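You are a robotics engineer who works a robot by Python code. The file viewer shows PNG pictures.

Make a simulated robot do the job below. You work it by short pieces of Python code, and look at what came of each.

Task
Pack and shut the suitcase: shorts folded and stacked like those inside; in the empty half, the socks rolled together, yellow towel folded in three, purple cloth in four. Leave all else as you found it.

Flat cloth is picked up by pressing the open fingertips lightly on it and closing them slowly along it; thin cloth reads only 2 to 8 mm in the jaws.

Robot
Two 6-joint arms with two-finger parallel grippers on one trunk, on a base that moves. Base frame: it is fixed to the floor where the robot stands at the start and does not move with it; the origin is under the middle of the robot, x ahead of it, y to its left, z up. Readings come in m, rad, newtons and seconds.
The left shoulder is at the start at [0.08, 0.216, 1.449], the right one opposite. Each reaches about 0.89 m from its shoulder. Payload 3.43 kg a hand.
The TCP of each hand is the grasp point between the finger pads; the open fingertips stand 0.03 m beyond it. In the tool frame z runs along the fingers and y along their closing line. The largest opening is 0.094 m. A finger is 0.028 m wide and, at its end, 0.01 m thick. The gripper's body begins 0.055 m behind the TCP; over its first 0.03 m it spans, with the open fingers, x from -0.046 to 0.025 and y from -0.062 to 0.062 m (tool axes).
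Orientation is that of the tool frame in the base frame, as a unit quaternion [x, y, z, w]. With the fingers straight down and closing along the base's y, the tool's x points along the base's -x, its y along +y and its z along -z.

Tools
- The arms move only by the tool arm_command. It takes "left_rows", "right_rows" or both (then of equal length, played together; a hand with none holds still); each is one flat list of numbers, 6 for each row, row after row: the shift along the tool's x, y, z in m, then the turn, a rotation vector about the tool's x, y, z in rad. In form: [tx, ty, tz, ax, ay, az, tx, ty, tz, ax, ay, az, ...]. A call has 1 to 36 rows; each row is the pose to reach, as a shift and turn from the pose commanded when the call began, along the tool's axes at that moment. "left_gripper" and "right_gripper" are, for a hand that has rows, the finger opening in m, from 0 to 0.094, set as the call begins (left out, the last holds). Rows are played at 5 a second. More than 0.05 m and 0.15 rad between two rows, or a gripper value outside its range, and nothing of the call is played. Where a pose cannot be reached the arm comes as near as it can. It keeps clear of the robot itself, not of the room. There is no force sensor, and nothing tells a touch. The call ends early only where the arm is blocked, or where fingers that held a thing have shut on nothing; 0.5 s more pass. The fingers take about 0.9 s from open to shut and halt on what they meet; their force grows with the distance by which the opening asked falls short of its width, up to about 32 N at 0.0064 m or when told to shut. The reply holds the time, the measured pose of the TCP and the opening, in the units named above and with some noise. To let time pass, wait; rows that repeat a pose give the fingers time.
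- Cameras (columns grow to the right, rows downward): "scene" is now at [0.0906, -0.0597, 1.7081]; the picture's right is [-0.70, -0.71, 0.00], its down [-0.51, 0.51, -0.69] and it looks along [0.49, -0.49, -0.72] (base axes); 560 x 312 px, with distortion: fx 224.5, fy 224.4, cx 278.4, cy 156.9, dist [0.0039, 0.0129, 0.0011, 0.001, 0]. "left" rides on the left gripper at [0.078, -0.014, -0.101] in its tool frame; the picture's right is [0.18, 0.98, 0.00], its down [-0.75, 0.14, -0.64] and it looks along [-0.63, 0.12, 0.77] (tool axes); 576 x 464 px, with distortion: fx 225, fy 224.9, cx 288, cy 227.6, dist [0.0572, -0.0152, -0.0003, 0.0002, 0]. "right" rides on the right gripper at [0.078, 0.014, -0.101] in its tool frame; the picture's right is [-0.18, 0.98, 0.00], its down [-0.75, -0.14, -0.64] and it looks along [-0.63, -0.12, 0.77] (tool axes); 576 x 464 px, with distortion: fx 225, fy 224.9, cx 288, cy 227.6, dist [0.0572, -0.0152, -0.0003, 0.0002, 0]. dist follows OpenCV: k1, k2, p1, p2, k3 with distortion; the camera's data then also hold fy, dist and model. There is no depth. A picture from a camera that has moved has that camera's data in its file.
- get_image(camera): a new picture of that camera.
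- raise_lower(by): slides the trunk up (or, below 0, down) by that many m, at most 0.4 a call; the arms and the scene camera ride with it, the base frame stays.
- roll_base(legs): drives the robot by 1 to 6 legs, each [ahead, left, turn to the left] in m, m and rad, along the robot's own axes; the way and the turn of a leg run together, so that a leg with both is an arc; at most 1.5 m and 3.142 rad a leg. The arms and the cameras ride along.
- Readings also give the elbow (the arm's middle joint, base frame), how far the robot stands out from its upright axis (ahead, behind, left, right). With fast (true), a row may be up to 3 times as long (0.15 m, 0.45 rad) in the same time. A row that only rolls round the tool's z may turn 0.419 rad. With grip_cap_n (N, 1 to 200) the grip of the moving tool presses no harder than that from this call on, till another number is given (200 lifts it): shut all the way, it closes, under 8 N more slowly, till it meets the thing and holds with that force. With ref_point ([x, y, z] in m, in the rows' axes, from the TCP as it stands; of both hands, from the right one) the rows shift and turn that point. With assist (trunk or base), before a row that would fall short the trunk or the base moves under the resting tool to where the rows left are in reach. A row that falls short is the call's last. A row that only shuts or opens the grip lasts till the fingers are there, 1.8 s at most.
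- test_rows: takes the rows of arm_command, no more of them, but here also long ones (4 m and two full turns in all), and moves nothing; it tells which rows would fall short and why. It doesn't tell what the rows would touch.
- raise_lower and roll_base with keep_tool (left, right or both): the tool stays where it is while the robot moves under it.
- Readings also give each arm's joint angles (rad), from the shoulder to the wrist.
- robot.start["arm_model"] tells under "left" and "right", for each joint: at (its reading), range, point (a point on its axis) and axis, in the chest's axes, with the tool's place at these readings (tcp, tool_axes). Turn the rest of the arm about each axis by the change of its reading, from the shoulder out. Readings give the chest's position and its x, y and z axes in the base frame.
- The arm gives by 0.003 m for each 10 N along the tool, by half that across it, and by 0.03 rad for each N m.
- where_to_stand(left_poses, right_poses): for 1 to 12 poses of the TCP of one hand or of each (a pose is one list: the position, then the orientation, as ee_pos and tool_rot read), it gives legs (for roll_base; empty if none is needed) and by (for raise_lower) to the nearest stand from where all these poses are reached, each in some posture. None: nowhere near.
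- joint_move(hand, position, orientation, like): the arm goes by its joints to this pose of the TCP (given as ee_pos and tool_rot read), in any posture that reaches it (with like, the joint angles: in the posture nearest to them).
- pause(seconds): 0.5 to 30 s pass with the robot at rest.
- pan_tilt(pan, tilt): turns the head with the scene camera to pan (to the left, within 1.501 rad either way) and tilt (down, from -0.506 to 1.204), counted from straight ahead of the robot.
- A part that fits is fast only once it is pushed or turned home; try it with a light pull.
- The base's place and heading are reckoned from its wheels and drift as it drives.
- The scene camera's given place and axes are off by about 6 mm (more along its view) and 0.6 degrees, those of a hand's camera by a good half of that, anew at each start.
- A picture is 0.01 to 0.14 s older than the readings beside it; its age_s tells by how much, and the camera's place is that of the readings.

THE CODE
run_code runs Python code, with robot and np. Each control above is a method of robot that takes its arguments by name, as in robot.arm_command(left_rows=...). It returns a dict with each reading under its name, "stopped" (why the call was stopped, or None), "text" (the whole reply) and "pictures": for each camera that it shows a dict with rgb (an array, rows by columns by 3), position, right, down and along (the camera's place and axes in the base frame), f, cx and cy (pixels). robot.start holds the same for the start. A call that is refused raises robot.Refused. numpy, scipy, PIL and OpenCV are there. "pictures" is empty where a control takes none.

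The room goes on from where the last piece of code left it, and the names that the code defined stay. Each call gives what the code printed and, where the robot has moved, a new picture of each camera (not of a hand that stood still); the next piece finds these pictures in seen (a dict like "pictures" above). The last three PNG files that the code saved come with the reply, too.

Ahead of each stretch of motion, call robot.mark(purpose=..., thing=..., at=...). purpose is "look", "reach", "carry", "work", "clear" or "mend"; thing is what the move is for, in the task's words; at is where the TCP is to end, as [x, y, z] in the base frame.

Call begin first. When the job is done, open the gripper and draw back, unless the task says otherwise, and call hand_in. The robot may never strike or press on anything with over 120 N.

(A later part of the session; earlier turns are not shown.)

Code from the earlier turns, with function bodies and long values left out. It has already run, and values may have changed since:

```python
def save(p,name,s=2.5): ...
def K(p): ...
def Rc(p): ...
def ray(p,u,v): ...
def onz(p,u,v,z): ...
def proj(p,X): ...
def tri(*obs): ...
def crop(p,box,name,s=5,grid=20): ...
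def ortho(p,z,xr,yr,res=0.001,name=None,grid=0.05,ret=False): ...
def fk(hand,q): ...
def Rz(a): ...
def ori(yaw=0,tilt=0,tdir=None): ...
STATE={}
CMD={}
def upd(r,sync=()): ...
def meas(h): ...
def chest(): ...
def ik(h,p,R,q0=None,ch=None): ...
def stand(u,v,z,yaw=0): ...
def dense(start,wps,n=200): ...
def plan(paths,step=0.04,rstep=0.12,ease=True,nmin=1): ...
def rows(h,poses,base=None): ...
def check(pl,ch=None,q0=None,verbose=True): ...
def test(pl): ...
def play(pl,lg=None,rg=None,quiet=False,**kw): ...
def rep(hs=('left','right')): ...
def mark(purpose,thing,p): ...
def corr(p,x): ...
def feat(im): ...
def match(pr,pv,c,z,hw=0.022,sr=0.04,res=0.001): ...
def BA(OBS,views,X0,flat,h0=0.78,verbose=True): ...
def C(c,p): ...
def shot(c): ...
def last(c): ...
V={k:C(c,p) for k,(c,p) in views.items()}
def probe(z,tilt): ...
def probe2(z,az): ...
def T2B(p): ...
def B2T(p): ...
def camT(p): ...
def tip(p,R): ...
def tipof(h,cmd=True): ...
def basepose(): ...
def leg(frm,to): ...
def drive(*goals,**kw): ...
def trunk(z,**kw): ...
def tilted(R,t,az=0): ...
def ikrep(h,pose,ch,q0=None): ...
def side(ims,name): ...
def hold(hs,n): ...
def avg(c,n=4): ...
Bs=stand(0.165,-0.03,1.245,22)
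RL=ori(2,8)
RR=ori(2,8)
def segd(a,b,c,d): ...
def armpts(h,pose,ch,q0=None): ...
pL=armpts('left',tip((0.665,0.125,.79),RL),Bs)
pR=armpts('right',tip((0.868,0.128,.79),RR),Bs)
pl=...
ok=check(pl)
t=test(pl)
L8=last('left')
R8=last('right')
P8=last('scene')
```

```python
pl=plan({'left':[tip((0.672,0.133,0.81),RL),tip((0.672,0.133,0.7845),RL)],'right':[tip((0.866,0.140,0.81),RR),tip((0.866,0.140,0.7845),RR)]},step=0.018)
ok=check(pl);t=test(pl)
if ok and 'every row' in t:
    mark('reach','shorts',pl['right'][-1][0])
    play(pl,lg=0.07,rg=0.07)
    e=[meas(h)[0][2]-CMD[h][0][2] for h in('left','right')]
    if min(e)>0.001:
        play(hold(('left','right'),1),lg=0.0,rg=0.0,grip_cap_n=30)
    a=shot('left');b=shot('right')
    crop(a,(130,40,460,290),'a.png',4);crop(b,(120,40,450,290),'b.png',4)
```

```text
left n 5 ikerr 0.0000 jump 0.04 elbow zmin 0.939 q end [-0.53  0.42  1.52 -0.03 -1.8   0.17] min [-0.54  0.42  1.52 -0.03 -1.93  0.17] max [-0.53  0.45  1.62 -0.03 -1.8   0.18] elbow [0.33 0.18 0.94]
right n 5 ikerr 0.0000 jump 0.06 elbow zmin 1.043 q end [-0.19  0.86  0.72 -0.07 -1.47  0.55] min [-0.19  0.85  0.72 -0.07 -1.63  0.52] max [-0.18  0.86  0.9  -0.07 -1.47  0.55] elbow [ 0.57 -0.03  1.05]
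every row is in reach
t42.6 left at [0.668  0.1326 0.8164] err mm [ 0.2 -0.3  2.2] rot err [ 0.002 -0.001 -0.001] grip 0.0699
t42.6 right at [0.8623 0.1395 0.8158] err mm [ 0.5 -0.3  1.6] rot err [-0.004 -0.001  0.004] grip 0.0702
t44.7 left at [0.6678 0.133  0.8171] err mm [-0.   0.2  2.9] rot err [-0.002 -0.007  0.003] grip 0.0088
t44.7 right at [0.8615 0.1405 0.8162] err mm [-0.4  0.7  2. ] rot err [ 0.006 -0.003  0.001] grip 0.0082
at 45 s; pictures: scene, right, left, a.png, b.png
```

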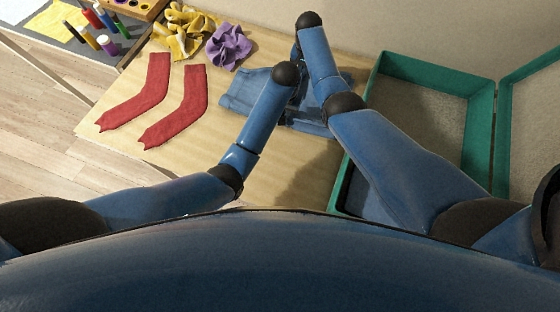

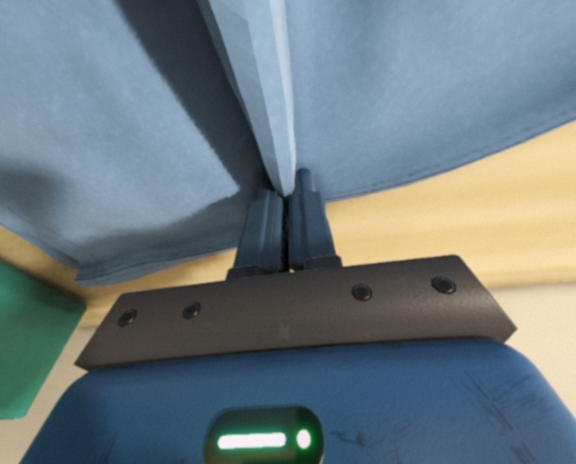

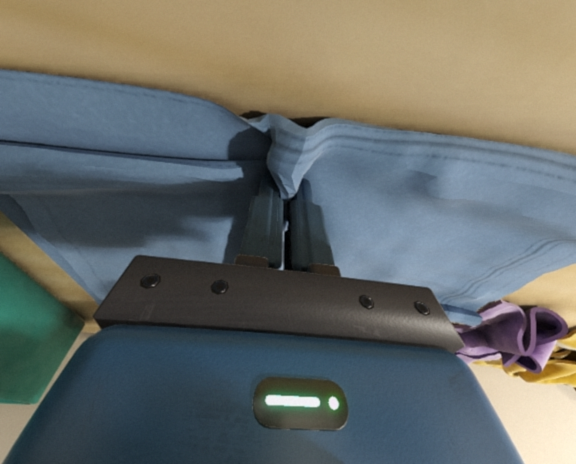

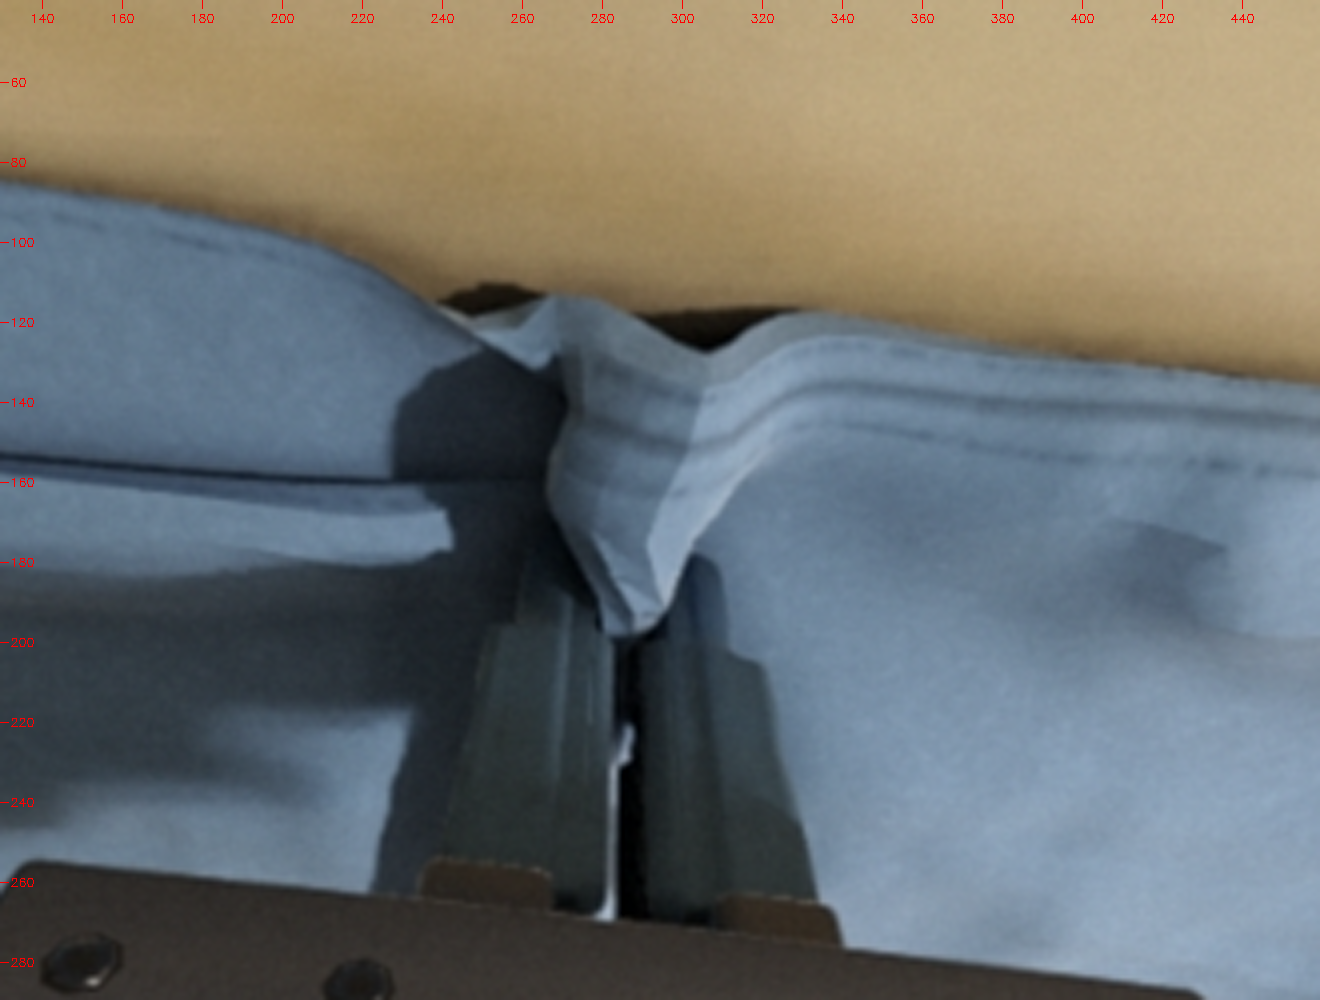

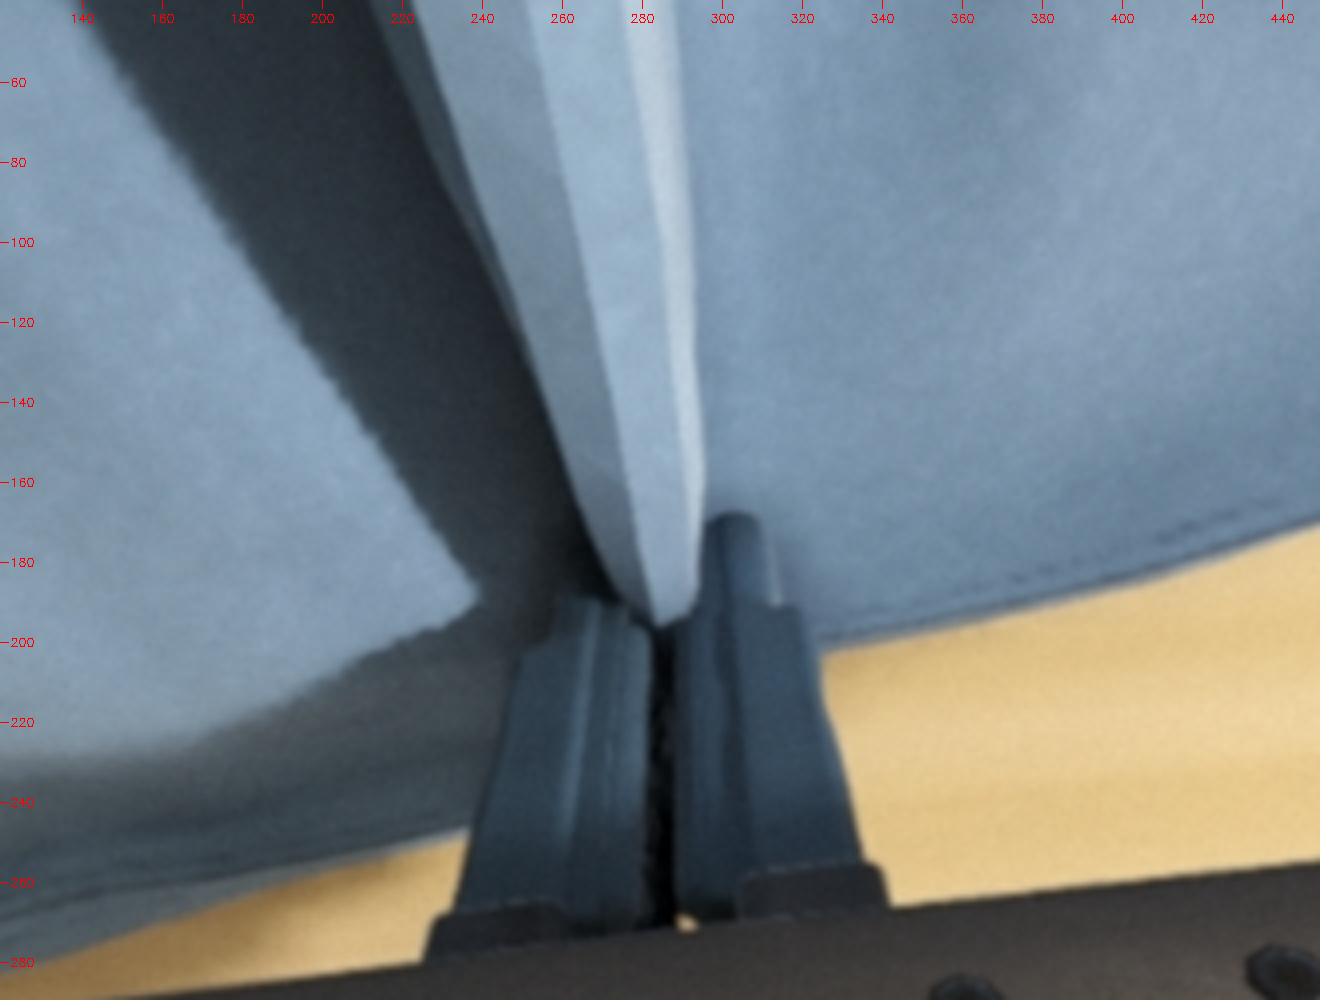

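```python
mark('carry','shorts',CMD['right'][0]+[0,0,0.245])
trunk(1.50);print(tipof('left'),tipof('right'),STATE['left_grip_width'],STATE['right_grip_width'])
P9=avg('scene');crop(P9,(180,0,400,180),'a.png',6)
```

```text
chest z 1.499 stopped None
[0.6728 0.1333 1.0276] [0.8666 0.1396 1.0262] 0.0077 0.0078
at 50 s; pictures: scene, right, left, a.png
```

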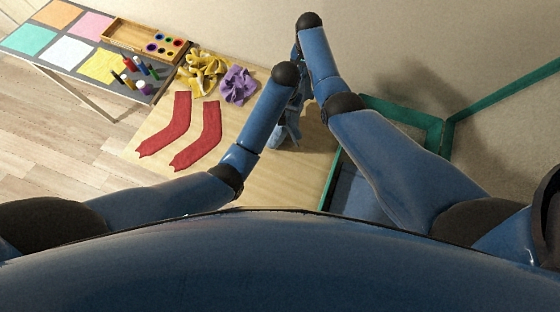

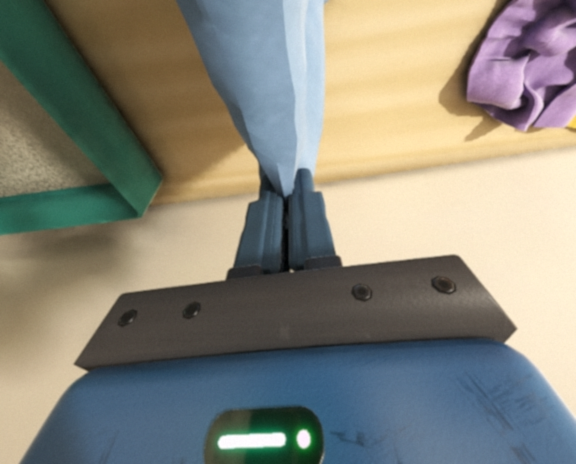

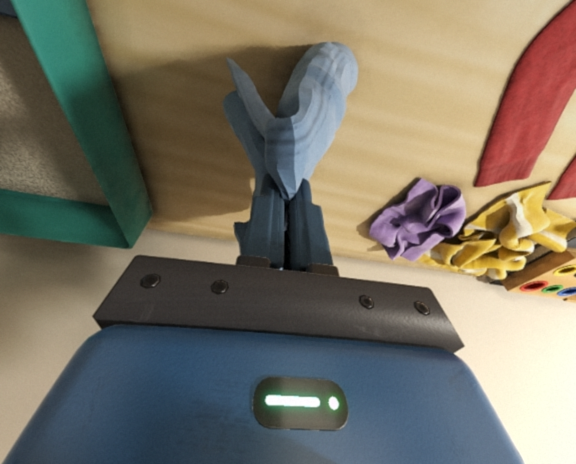

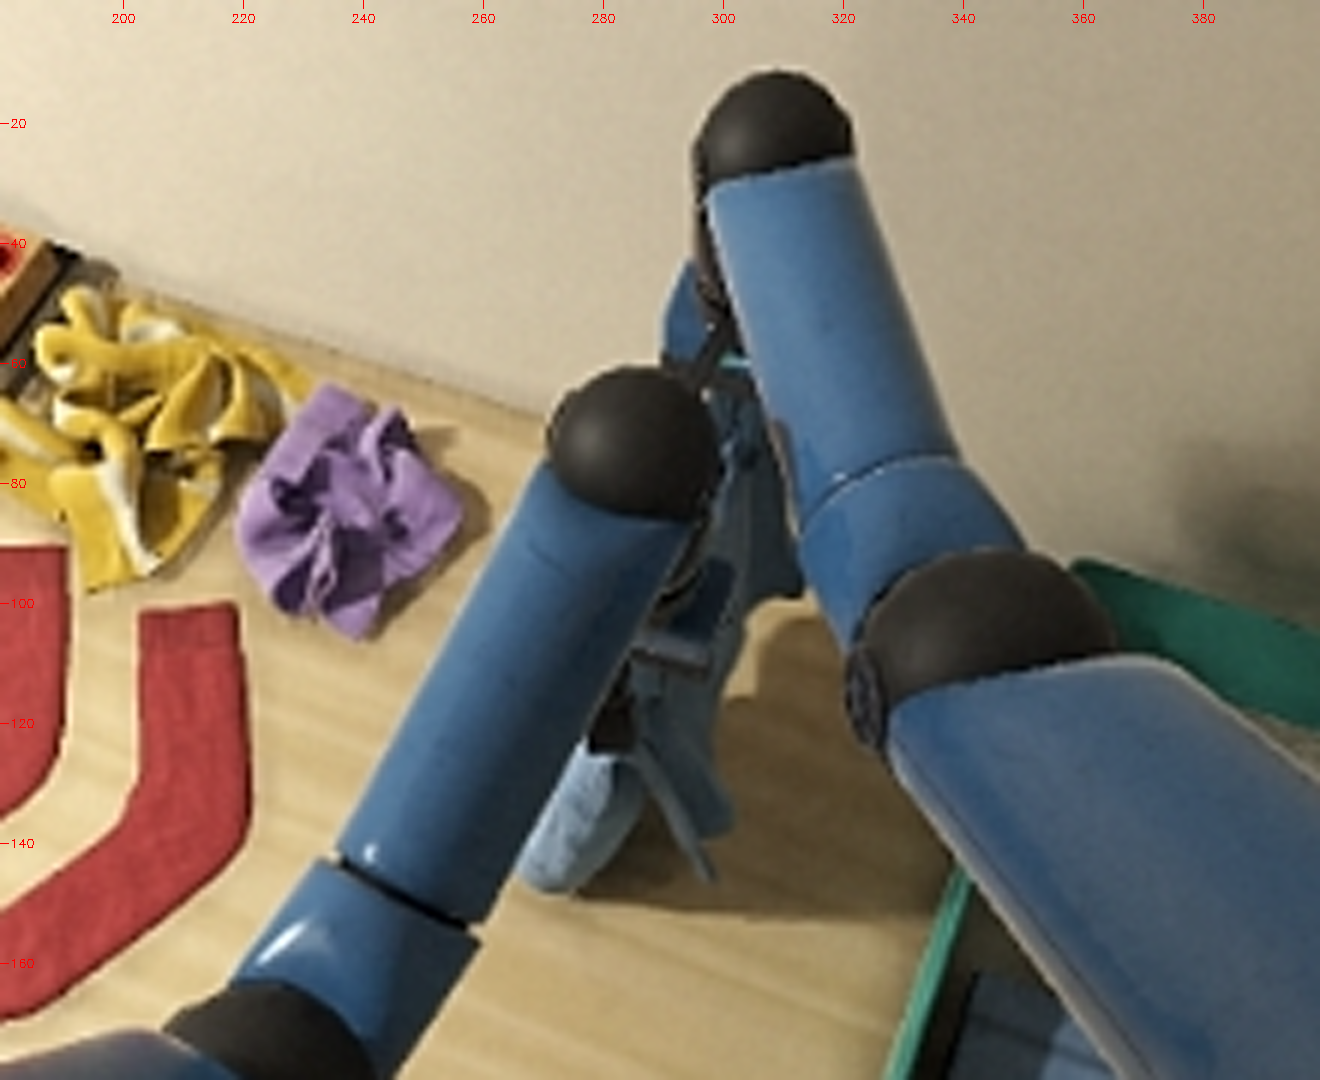

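```python
def pair(c,ang,z,tilt_out,sep=0.194,lean=8):
    d=np.array([np.cos(np.radians(ang)),np.sin(np.radians(ang)),0]);c=np.array([c[0],c[1],z])
    R=tilted(ori(ang,lean),tilt_out,ang+90)
    return tip(c-d*sep/2,R),tip(c+d*sep/2,R)
W=[pair((0.77,0.136),-4,1.06,0),pair((0.77,0.13),-25,1.10,5),pair((0.77,0.12),-48,1.135,11),pair((0.771,0.114),-68,1.16,16)]
pl=plan({'left':[w[0] for w in W],'right':[w[1] for w in W]},step=0.025,rstep=0.10)
ok=check(pl);t=test(pl)
if ok and 'every row' in t:
    mark('carry','shorts',pl['right'][-1][0])
    play(pl)
    P10=avg('scene');crop(P10,(160,0,400,200),'a.png',6)
```

```text
left n 15 ikerr 0.0000 jump 0.11 elbow zmin 1.184 q end [-0.37  0.59  1.63  0.03 -1.92 -1.21] min [-0.52  0.42  1.54 -0.04 -1.97 -1.21] max [-0.37  0.59  1.67  0.03 -1.83  0.13] elbow [0.39 0.21 1.22]
right n 15 ikerr 0.0022 jump 0.09 elbow zmin 1.203 q end [-0.12  0.52  1.76 -0.19 -2.01  1.6 ] min [-0.19  0.52  0.79 -0.19 -2.01  0.57] max [-0.1   0.85  1.76 -0.06 -1.52  1.6 ] elbow [ 0.5 -0.1  1.2]
every row is in reach
at 50 s; pictures: scene
```

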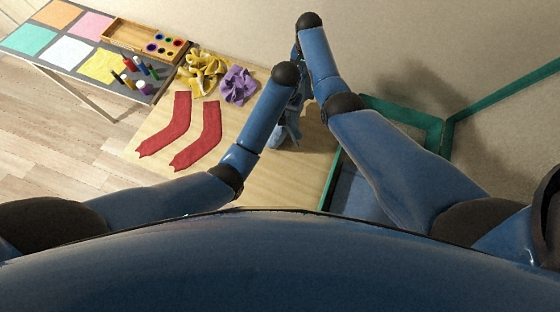

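```python
W=[pair((0.77,0.136),-4,1.06,0),pair((0.77,0.13),-25,1.10,5),pair((0.77,0.12),-48,1.135,12),pair((0.771,0.114),-68,1.16,19)]
pl=plan({'left':[w[0] for w in W],'right':[w[1] for w in W]},step=0.025,rstep=0.10)
assert check(pl)
mark('carry','shorts',pl['right'][-1][0])
play(pl)
P10=avg('scene');crop(P10,(160,0,400,200),'a.png',6)
mark('carry','shorts',(0.73,-0.39,1.19))
drive((0.12,-0.20,0));print(tipof('left'),tipof('right'))
P11=avg('scene');crop(P11,(160,0,440,220),'b.png',5)
ortho(P11,0.812,(0.3,1.1),(-0.65,0.15),res=0.0008,name='c.png');
```

```text
left n 15 ikerr 0.0000 jump 0.11 elbow zmin 1.184 q end [-0.38  0.56  1.67  0.01 -1.88 -1.21] min [-0.52  0.42  1.54 -0.05 -1.97 -1.21] max [-0.38  0.56  1.68  0.01 -1.83  0.13] elbow [0.38 0.2  1.21]
right n 15 ikerr 0.0000 jump 0.10 elbow zmin 1.197 q end [-0.12  0.49  1.8  -0.19 -1.98  1.61] min [-0.19  0.49  0.79 -0.19 -1.98  0.57] max [-0.09  0.85  1.8  -0.06 -1.52  1.61] elbow [ 0.49 -0.1   1.2 ]
t54.4 left at [0.7232 0.2039 1.1888] err mm [-0.9 -0.3  0.7] rot err [-0.002 -0.003 -0.001] grip 0.0065
t54.4 right at [0.797  0.0248 1.1892] err mm [0.2 0.4 1.1] rot err [-0.003  0.002 -0.001] grip 0.0066
base [ 0.122 -0.195] -0.1 stopped None
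[ 0.7389 -0.1961  1.1614] [ 0.7405 -0.3897  1.1612]
at 61 s; pictures: scene, right, left, a.png, b.png, c.png
```

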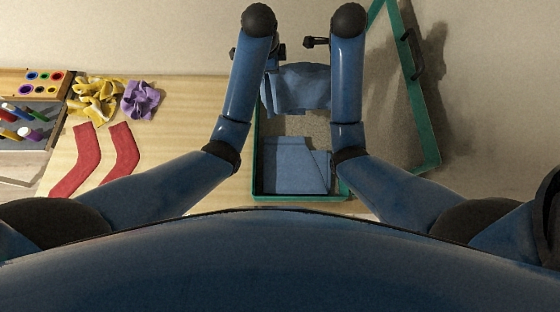

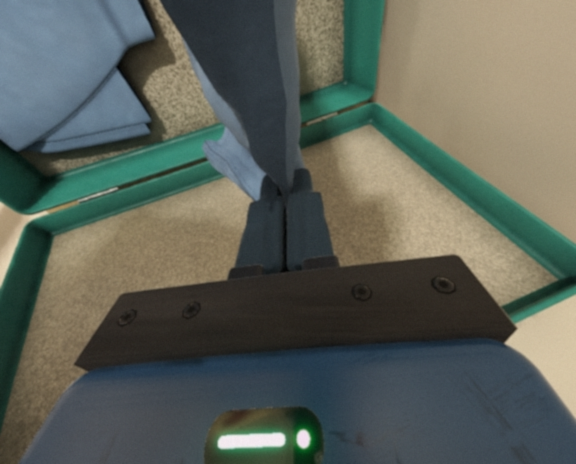

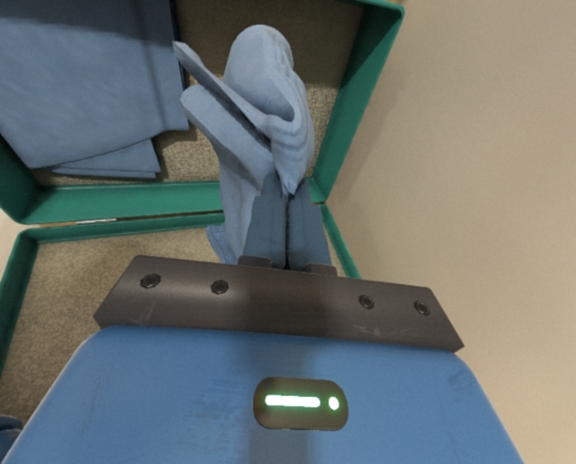

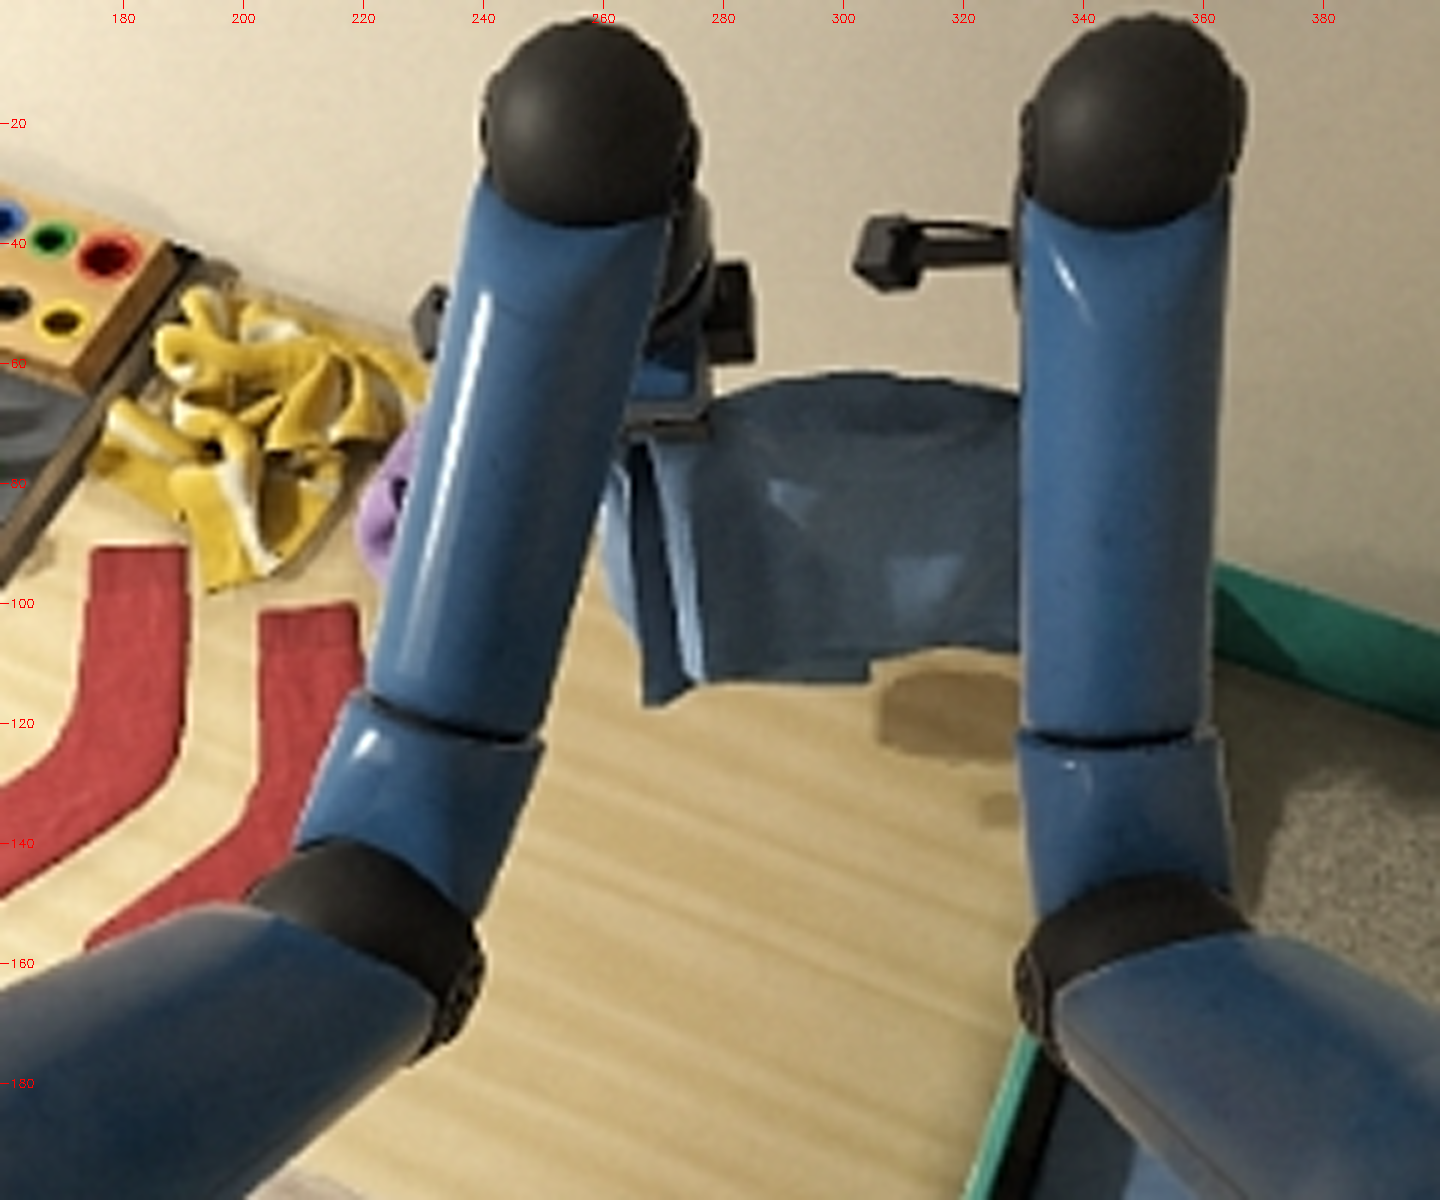

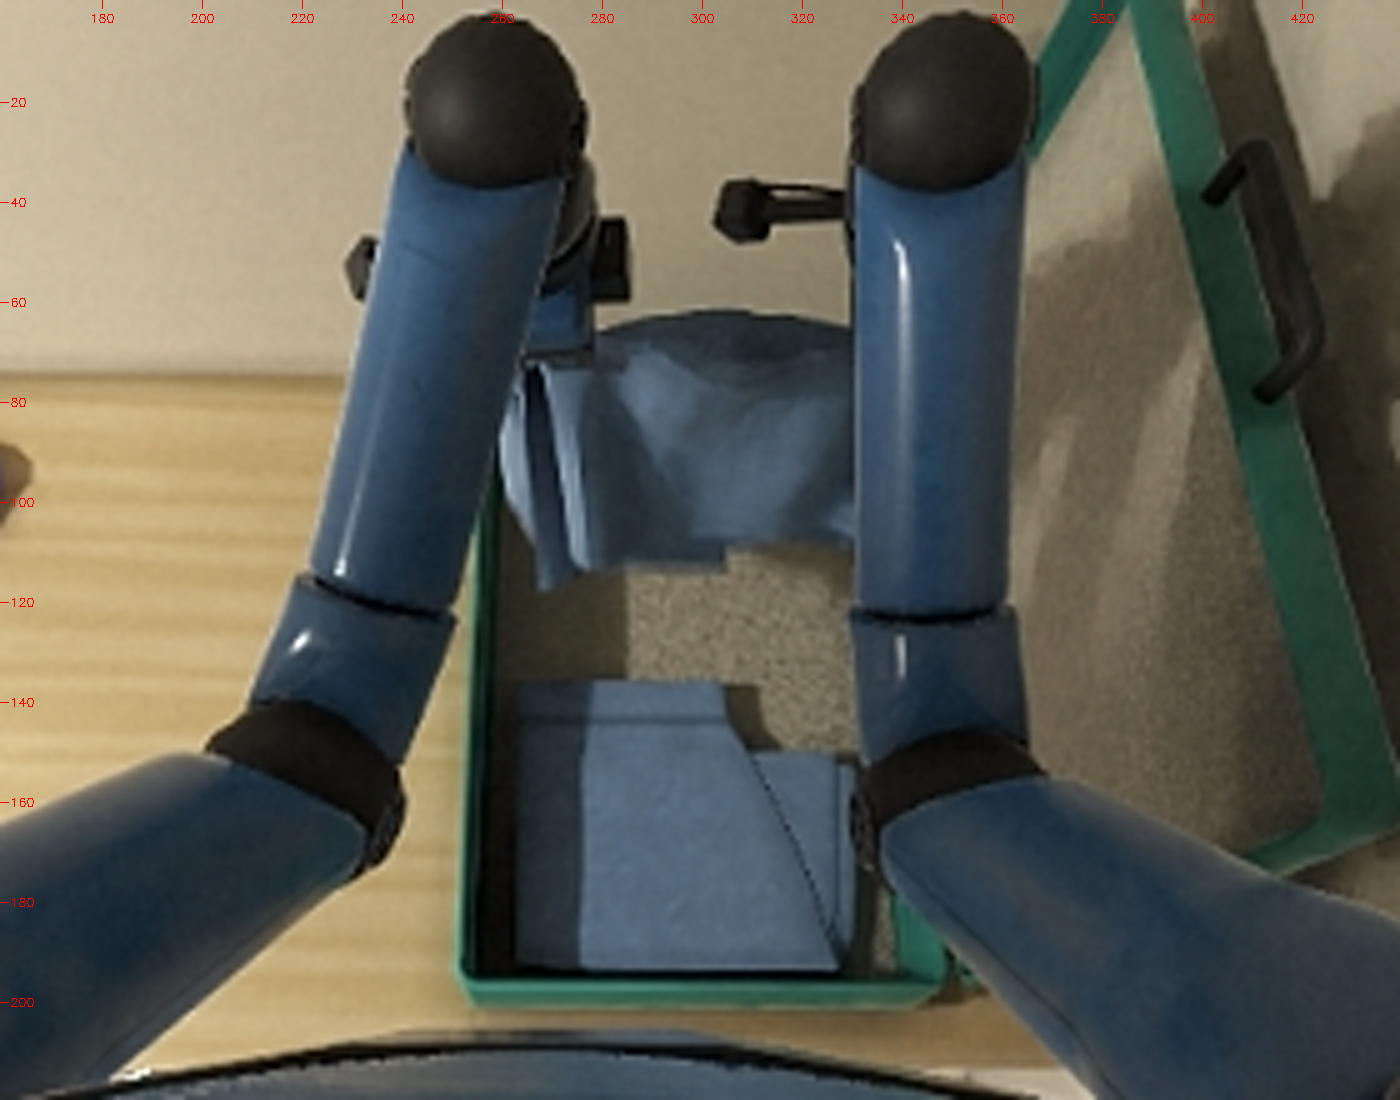

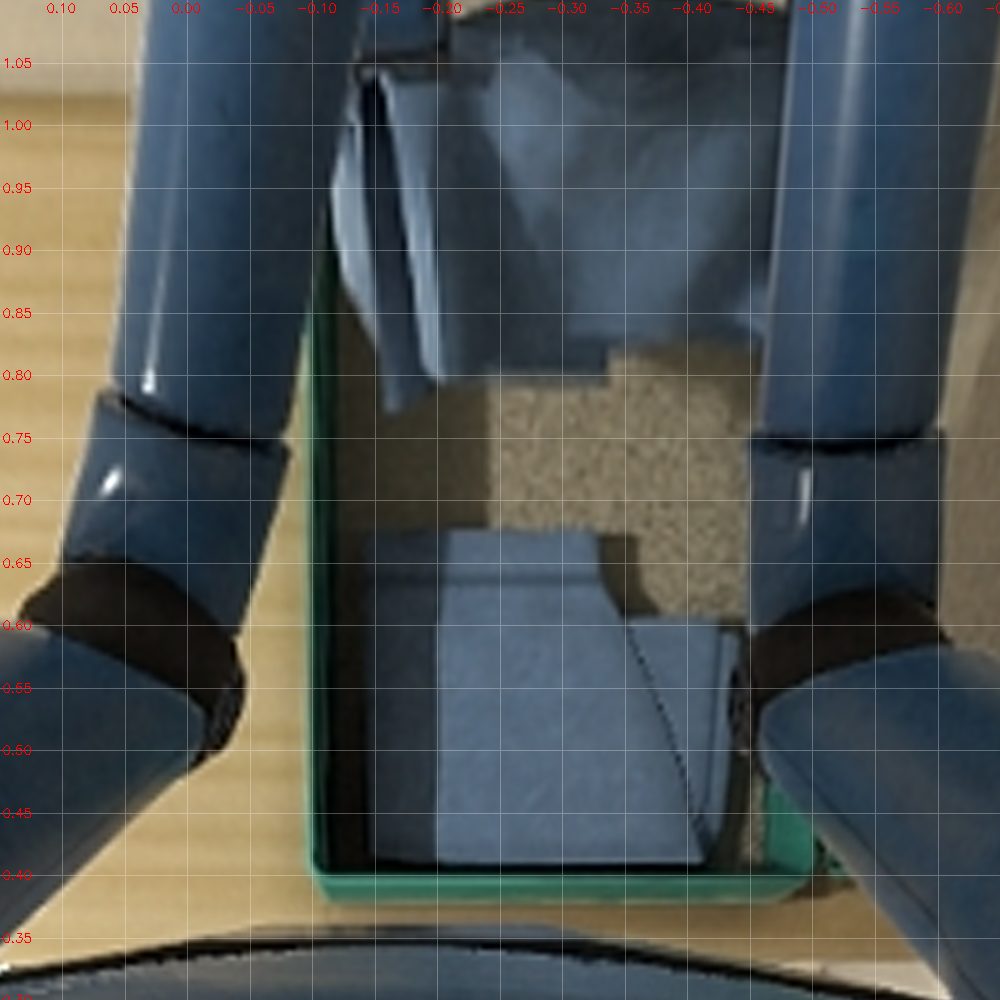

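```python
W=[pair((u,-0.294),-90,z,t) for u,z,t in((0.775,1.10,14),(0.77,1.055,12),(0.735,1.02,10),(0.69,0.99,10),(0.58,0.92,10),(0.49,0.865,9),(0.447,0.84,8))]
pl=plan({'left':[w[0] for w in W],'right':[w[1] for w in W]},step=0.026,rstep=0.10)
ok=check(pl);t=test(pl)
if ok and 'every row' in t:
    mark('carry','shorts',pl['right'][-1][0])
    play(pl)
    P12=avg('scene');crop(P12,(200,60,420,220),'a.png',6)
    ortho(P12,0.825,(0.3,1.1),(-0.65,0.15),res=0.0008,name='c.png');
```

```text
left n 21 ikerr 0.0000 jump 0.12 elbow zmin 1.135 q end [-0.71 -0.19  1.67  0.02 -1.28 -0.88] min [-0.71 -0.19  1.27  0.02 -1.85 -1.24] max [-0.34  0.63  1.68  0.07 -1.28 -0.88] elbow [0.18 0.04 1.14]
right n 21 ikerr 0.0000 jump 0.11 elbow zmin 1.135 q end [-0.25 -0.35  1.8  -0.18 -1.35  1.86] min [-0.25 -0.35  1.42 -0.19 -1.95  1.61] max [-0.1   0.55  1.81 -0.16 -1.35  1.86] elbow [ 0.11 -0.44  1.15]
every row is in reach
t66.4 left at [ 0.4434 -0.1913  0.8697] err mm [0.5 1.5 0.3] rot err [-0.001 -0.004  0.003] grip 0.0063
t66.4 right at [ 0.4437 -0.3845  0.8693] err mm [ 0.8  2.3 -0.1] rot err [-0.005 -0.    -0.003] grip 0.0065
at 67 s; pictures: scene, right, left, a.png, c.png
```

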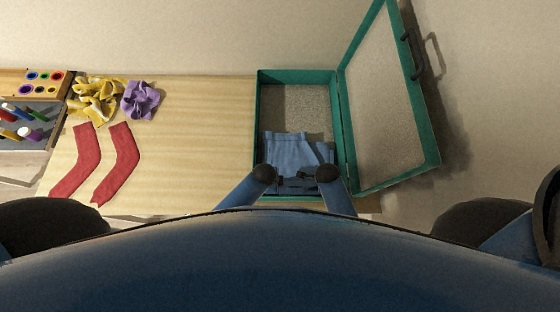

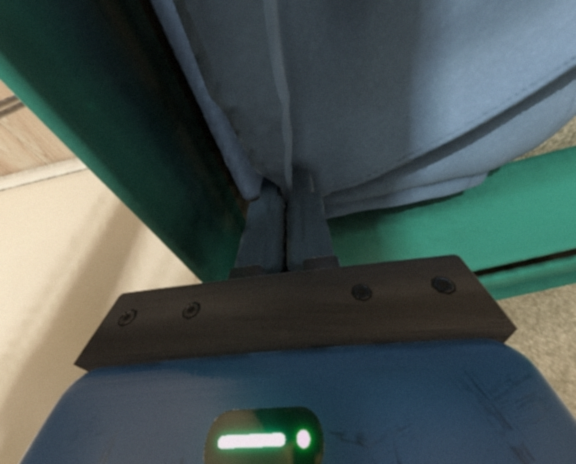

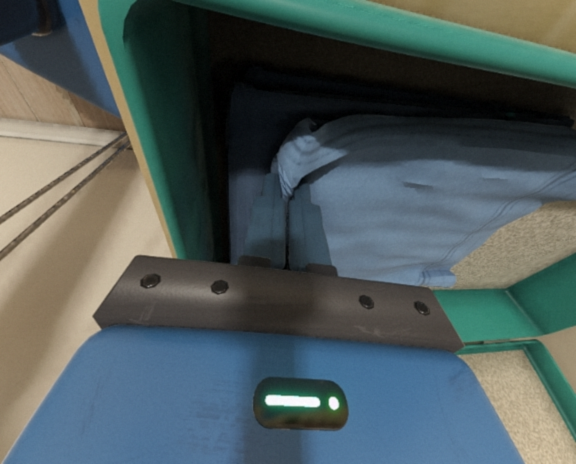

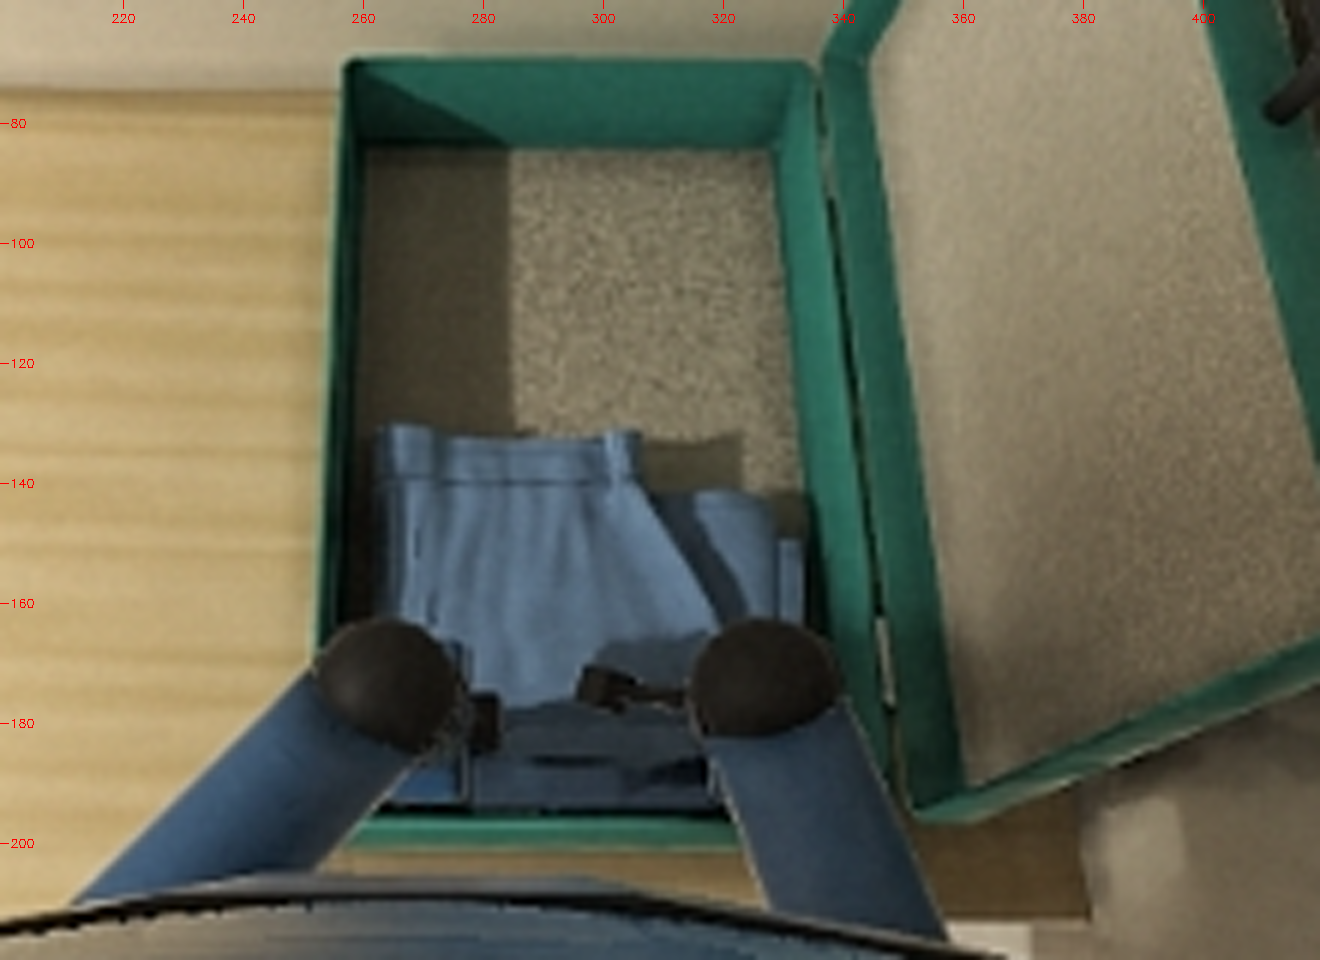

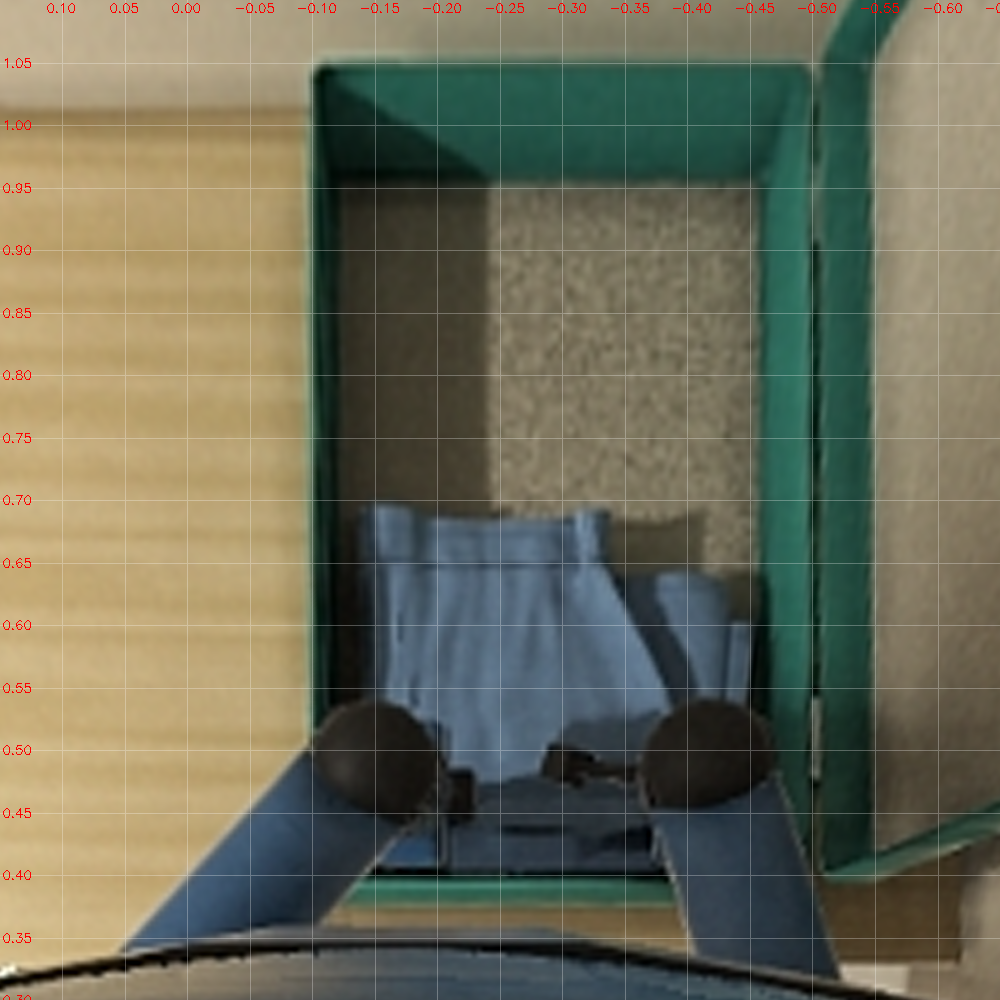

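```python
W=[pair((0.440,-0.292),-90,0.836,6)]
pl=plan({'left':[w[0] for w in W],'right':[w[1] for w in W]},step=0.02,ease=False)
mark('carry','shorts',pl['right'][-1][0]);play(pl)
pl=plan({'left':[pair((0.438,-0.292),-90,0.86,5)[0],pair((0.44,-0.292),-90,0.92,5)[0],tip((0.50,-0.12,0.99),ori(-70,8))],
         'right':[pair((0.438,-0.292),-90,0.86,5)[1],pair((0.44,-0.292),-90,0.92,5)[1],tip((0.48,-0.35,0.99),ori(-70,8))]},step=0.035)
pl={h:[CMD[h]]*2+pl[h] for h in pl}
assert check(pl)
mark('clear','shorts',pl['right'][-1][0]);play(pl,lg=0.03,rg=0.03)
P13=avg('scene');crop(P13,(200,60,420,220),'a.png',6)
```

```text
t67.2 left at [ 0.4375 -0.1891  0.8665] err mm [0.6 1.7 1. ] rot err [-0.004  0.001  0.003] grip 0.0065
t67.2 right at [ 0.4379 -0.3824  0.8664] err mm [1.  2.4 0.9] rot err [-0.004 -0.002 -0.003] grip 0.0065
left n 10 ikerr 0.0000 jump 0.11 elbow zmin 1.135 q end [-0.37 -0.1   2.07  0.11 -1.87 -0.82] min [-0.71 -0.2   1.66  0.04 -1.87 -0.88] max [-0.37 -0.1   2.07  0.11 -1.3  -0.79] elbow [0.2  0.02 1.14]
right n 10 ikerr 0.0000 jump 0.11 elbow zmin 1.136 q end [-0.33 -0.17  2.14 -0.15 -1.96  1.49] min [-0.33 -0.37  1.79 -0.16 -1.96  1.49] max [-0.24 -0.17  2.16 -0.15 -1.37  1.85] elbow [ 0.18 -0.42  1.14]
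t75.3 left at [ 0.5002 -0.1143  1.0182] err mm [ 1.6  1.8 -1.5] rot err [-0.001  0.002  0.001] grip 0.0304
t75.3 right at [ 0.4787 -0.3439  1.0199] err mm [0.1 2.2 0.2] rot err [-0.005  0.001  0.004] grip 0.0296
at 75 s; pictures: scene, right, left, a.png
```

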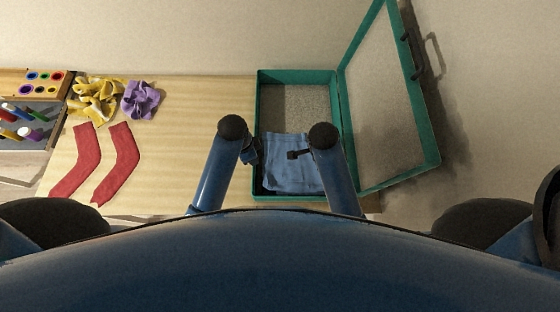

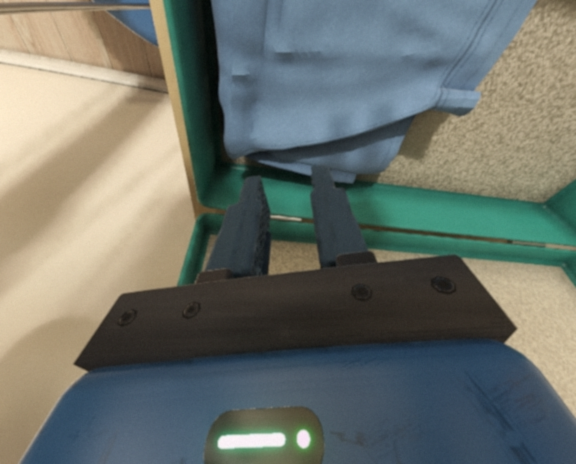

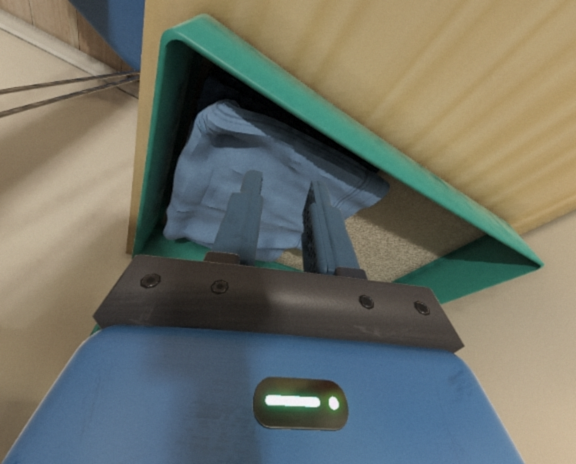

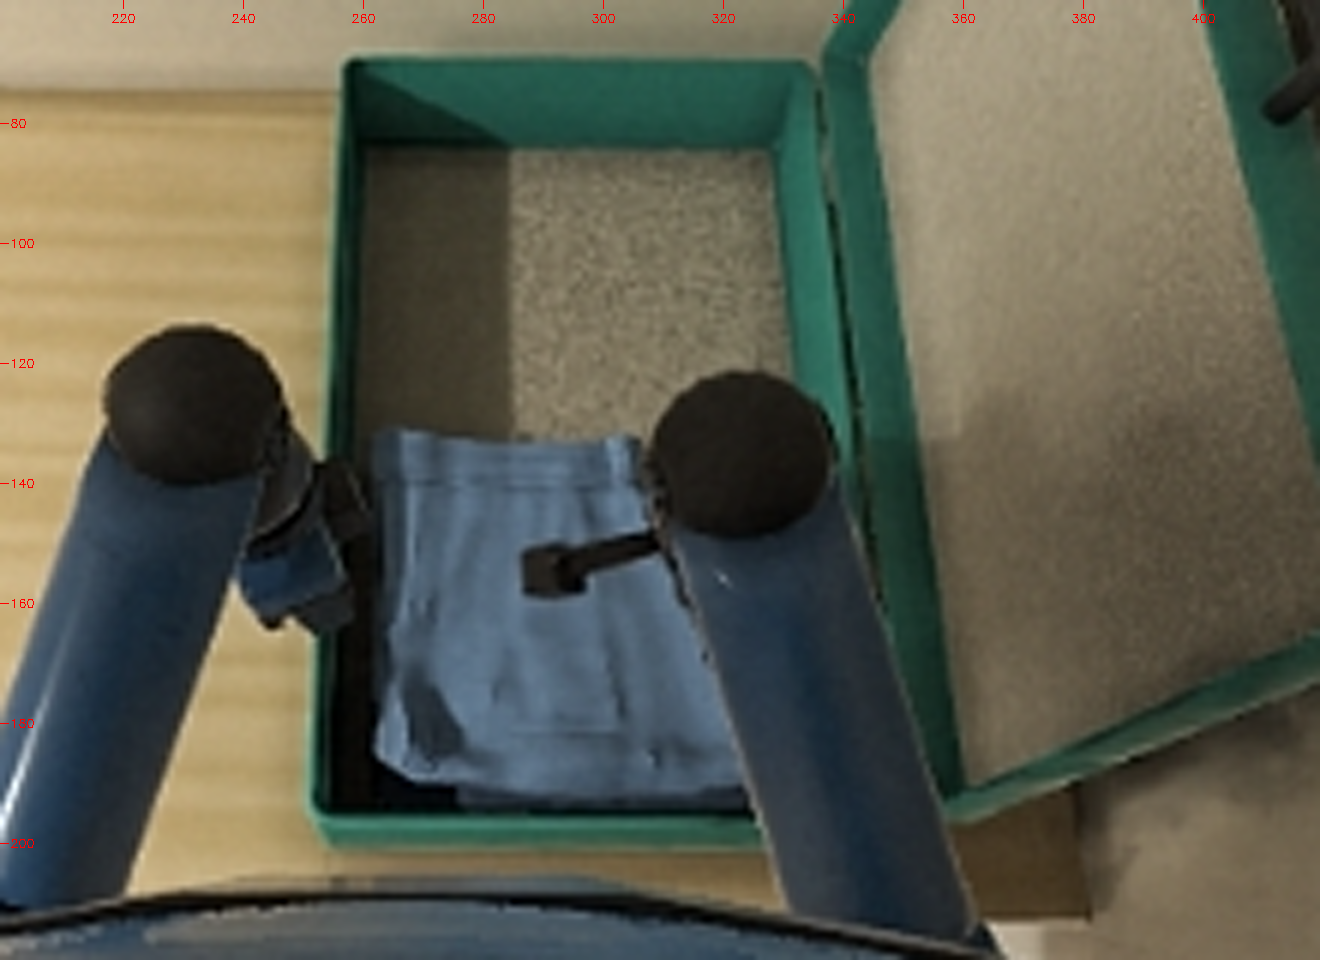

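```python
ortho(V['L2'],0.786,(0.33,0.83),(0.38,0.82),res=0.0005,grid=0.025,name='b.png')
mark('reach','socks',(0.38,0.65,1.02))
drive((0.05,0.45,20));print(tipof('left'),tipof('right'))
P14=avg('scene');ortho(P14,0.786,(0.3,1.1),(0.2,0.95),res=0.0008,grid=0.05,name='a.png');
```

```text
base [0.052 0.445] 20.2 stopped None
[0.3784 0.6479 0.9888] [0.4384 0.4254 0.99  ]
at 80 s; pictures: scene, right, left, b.png, a.png
```

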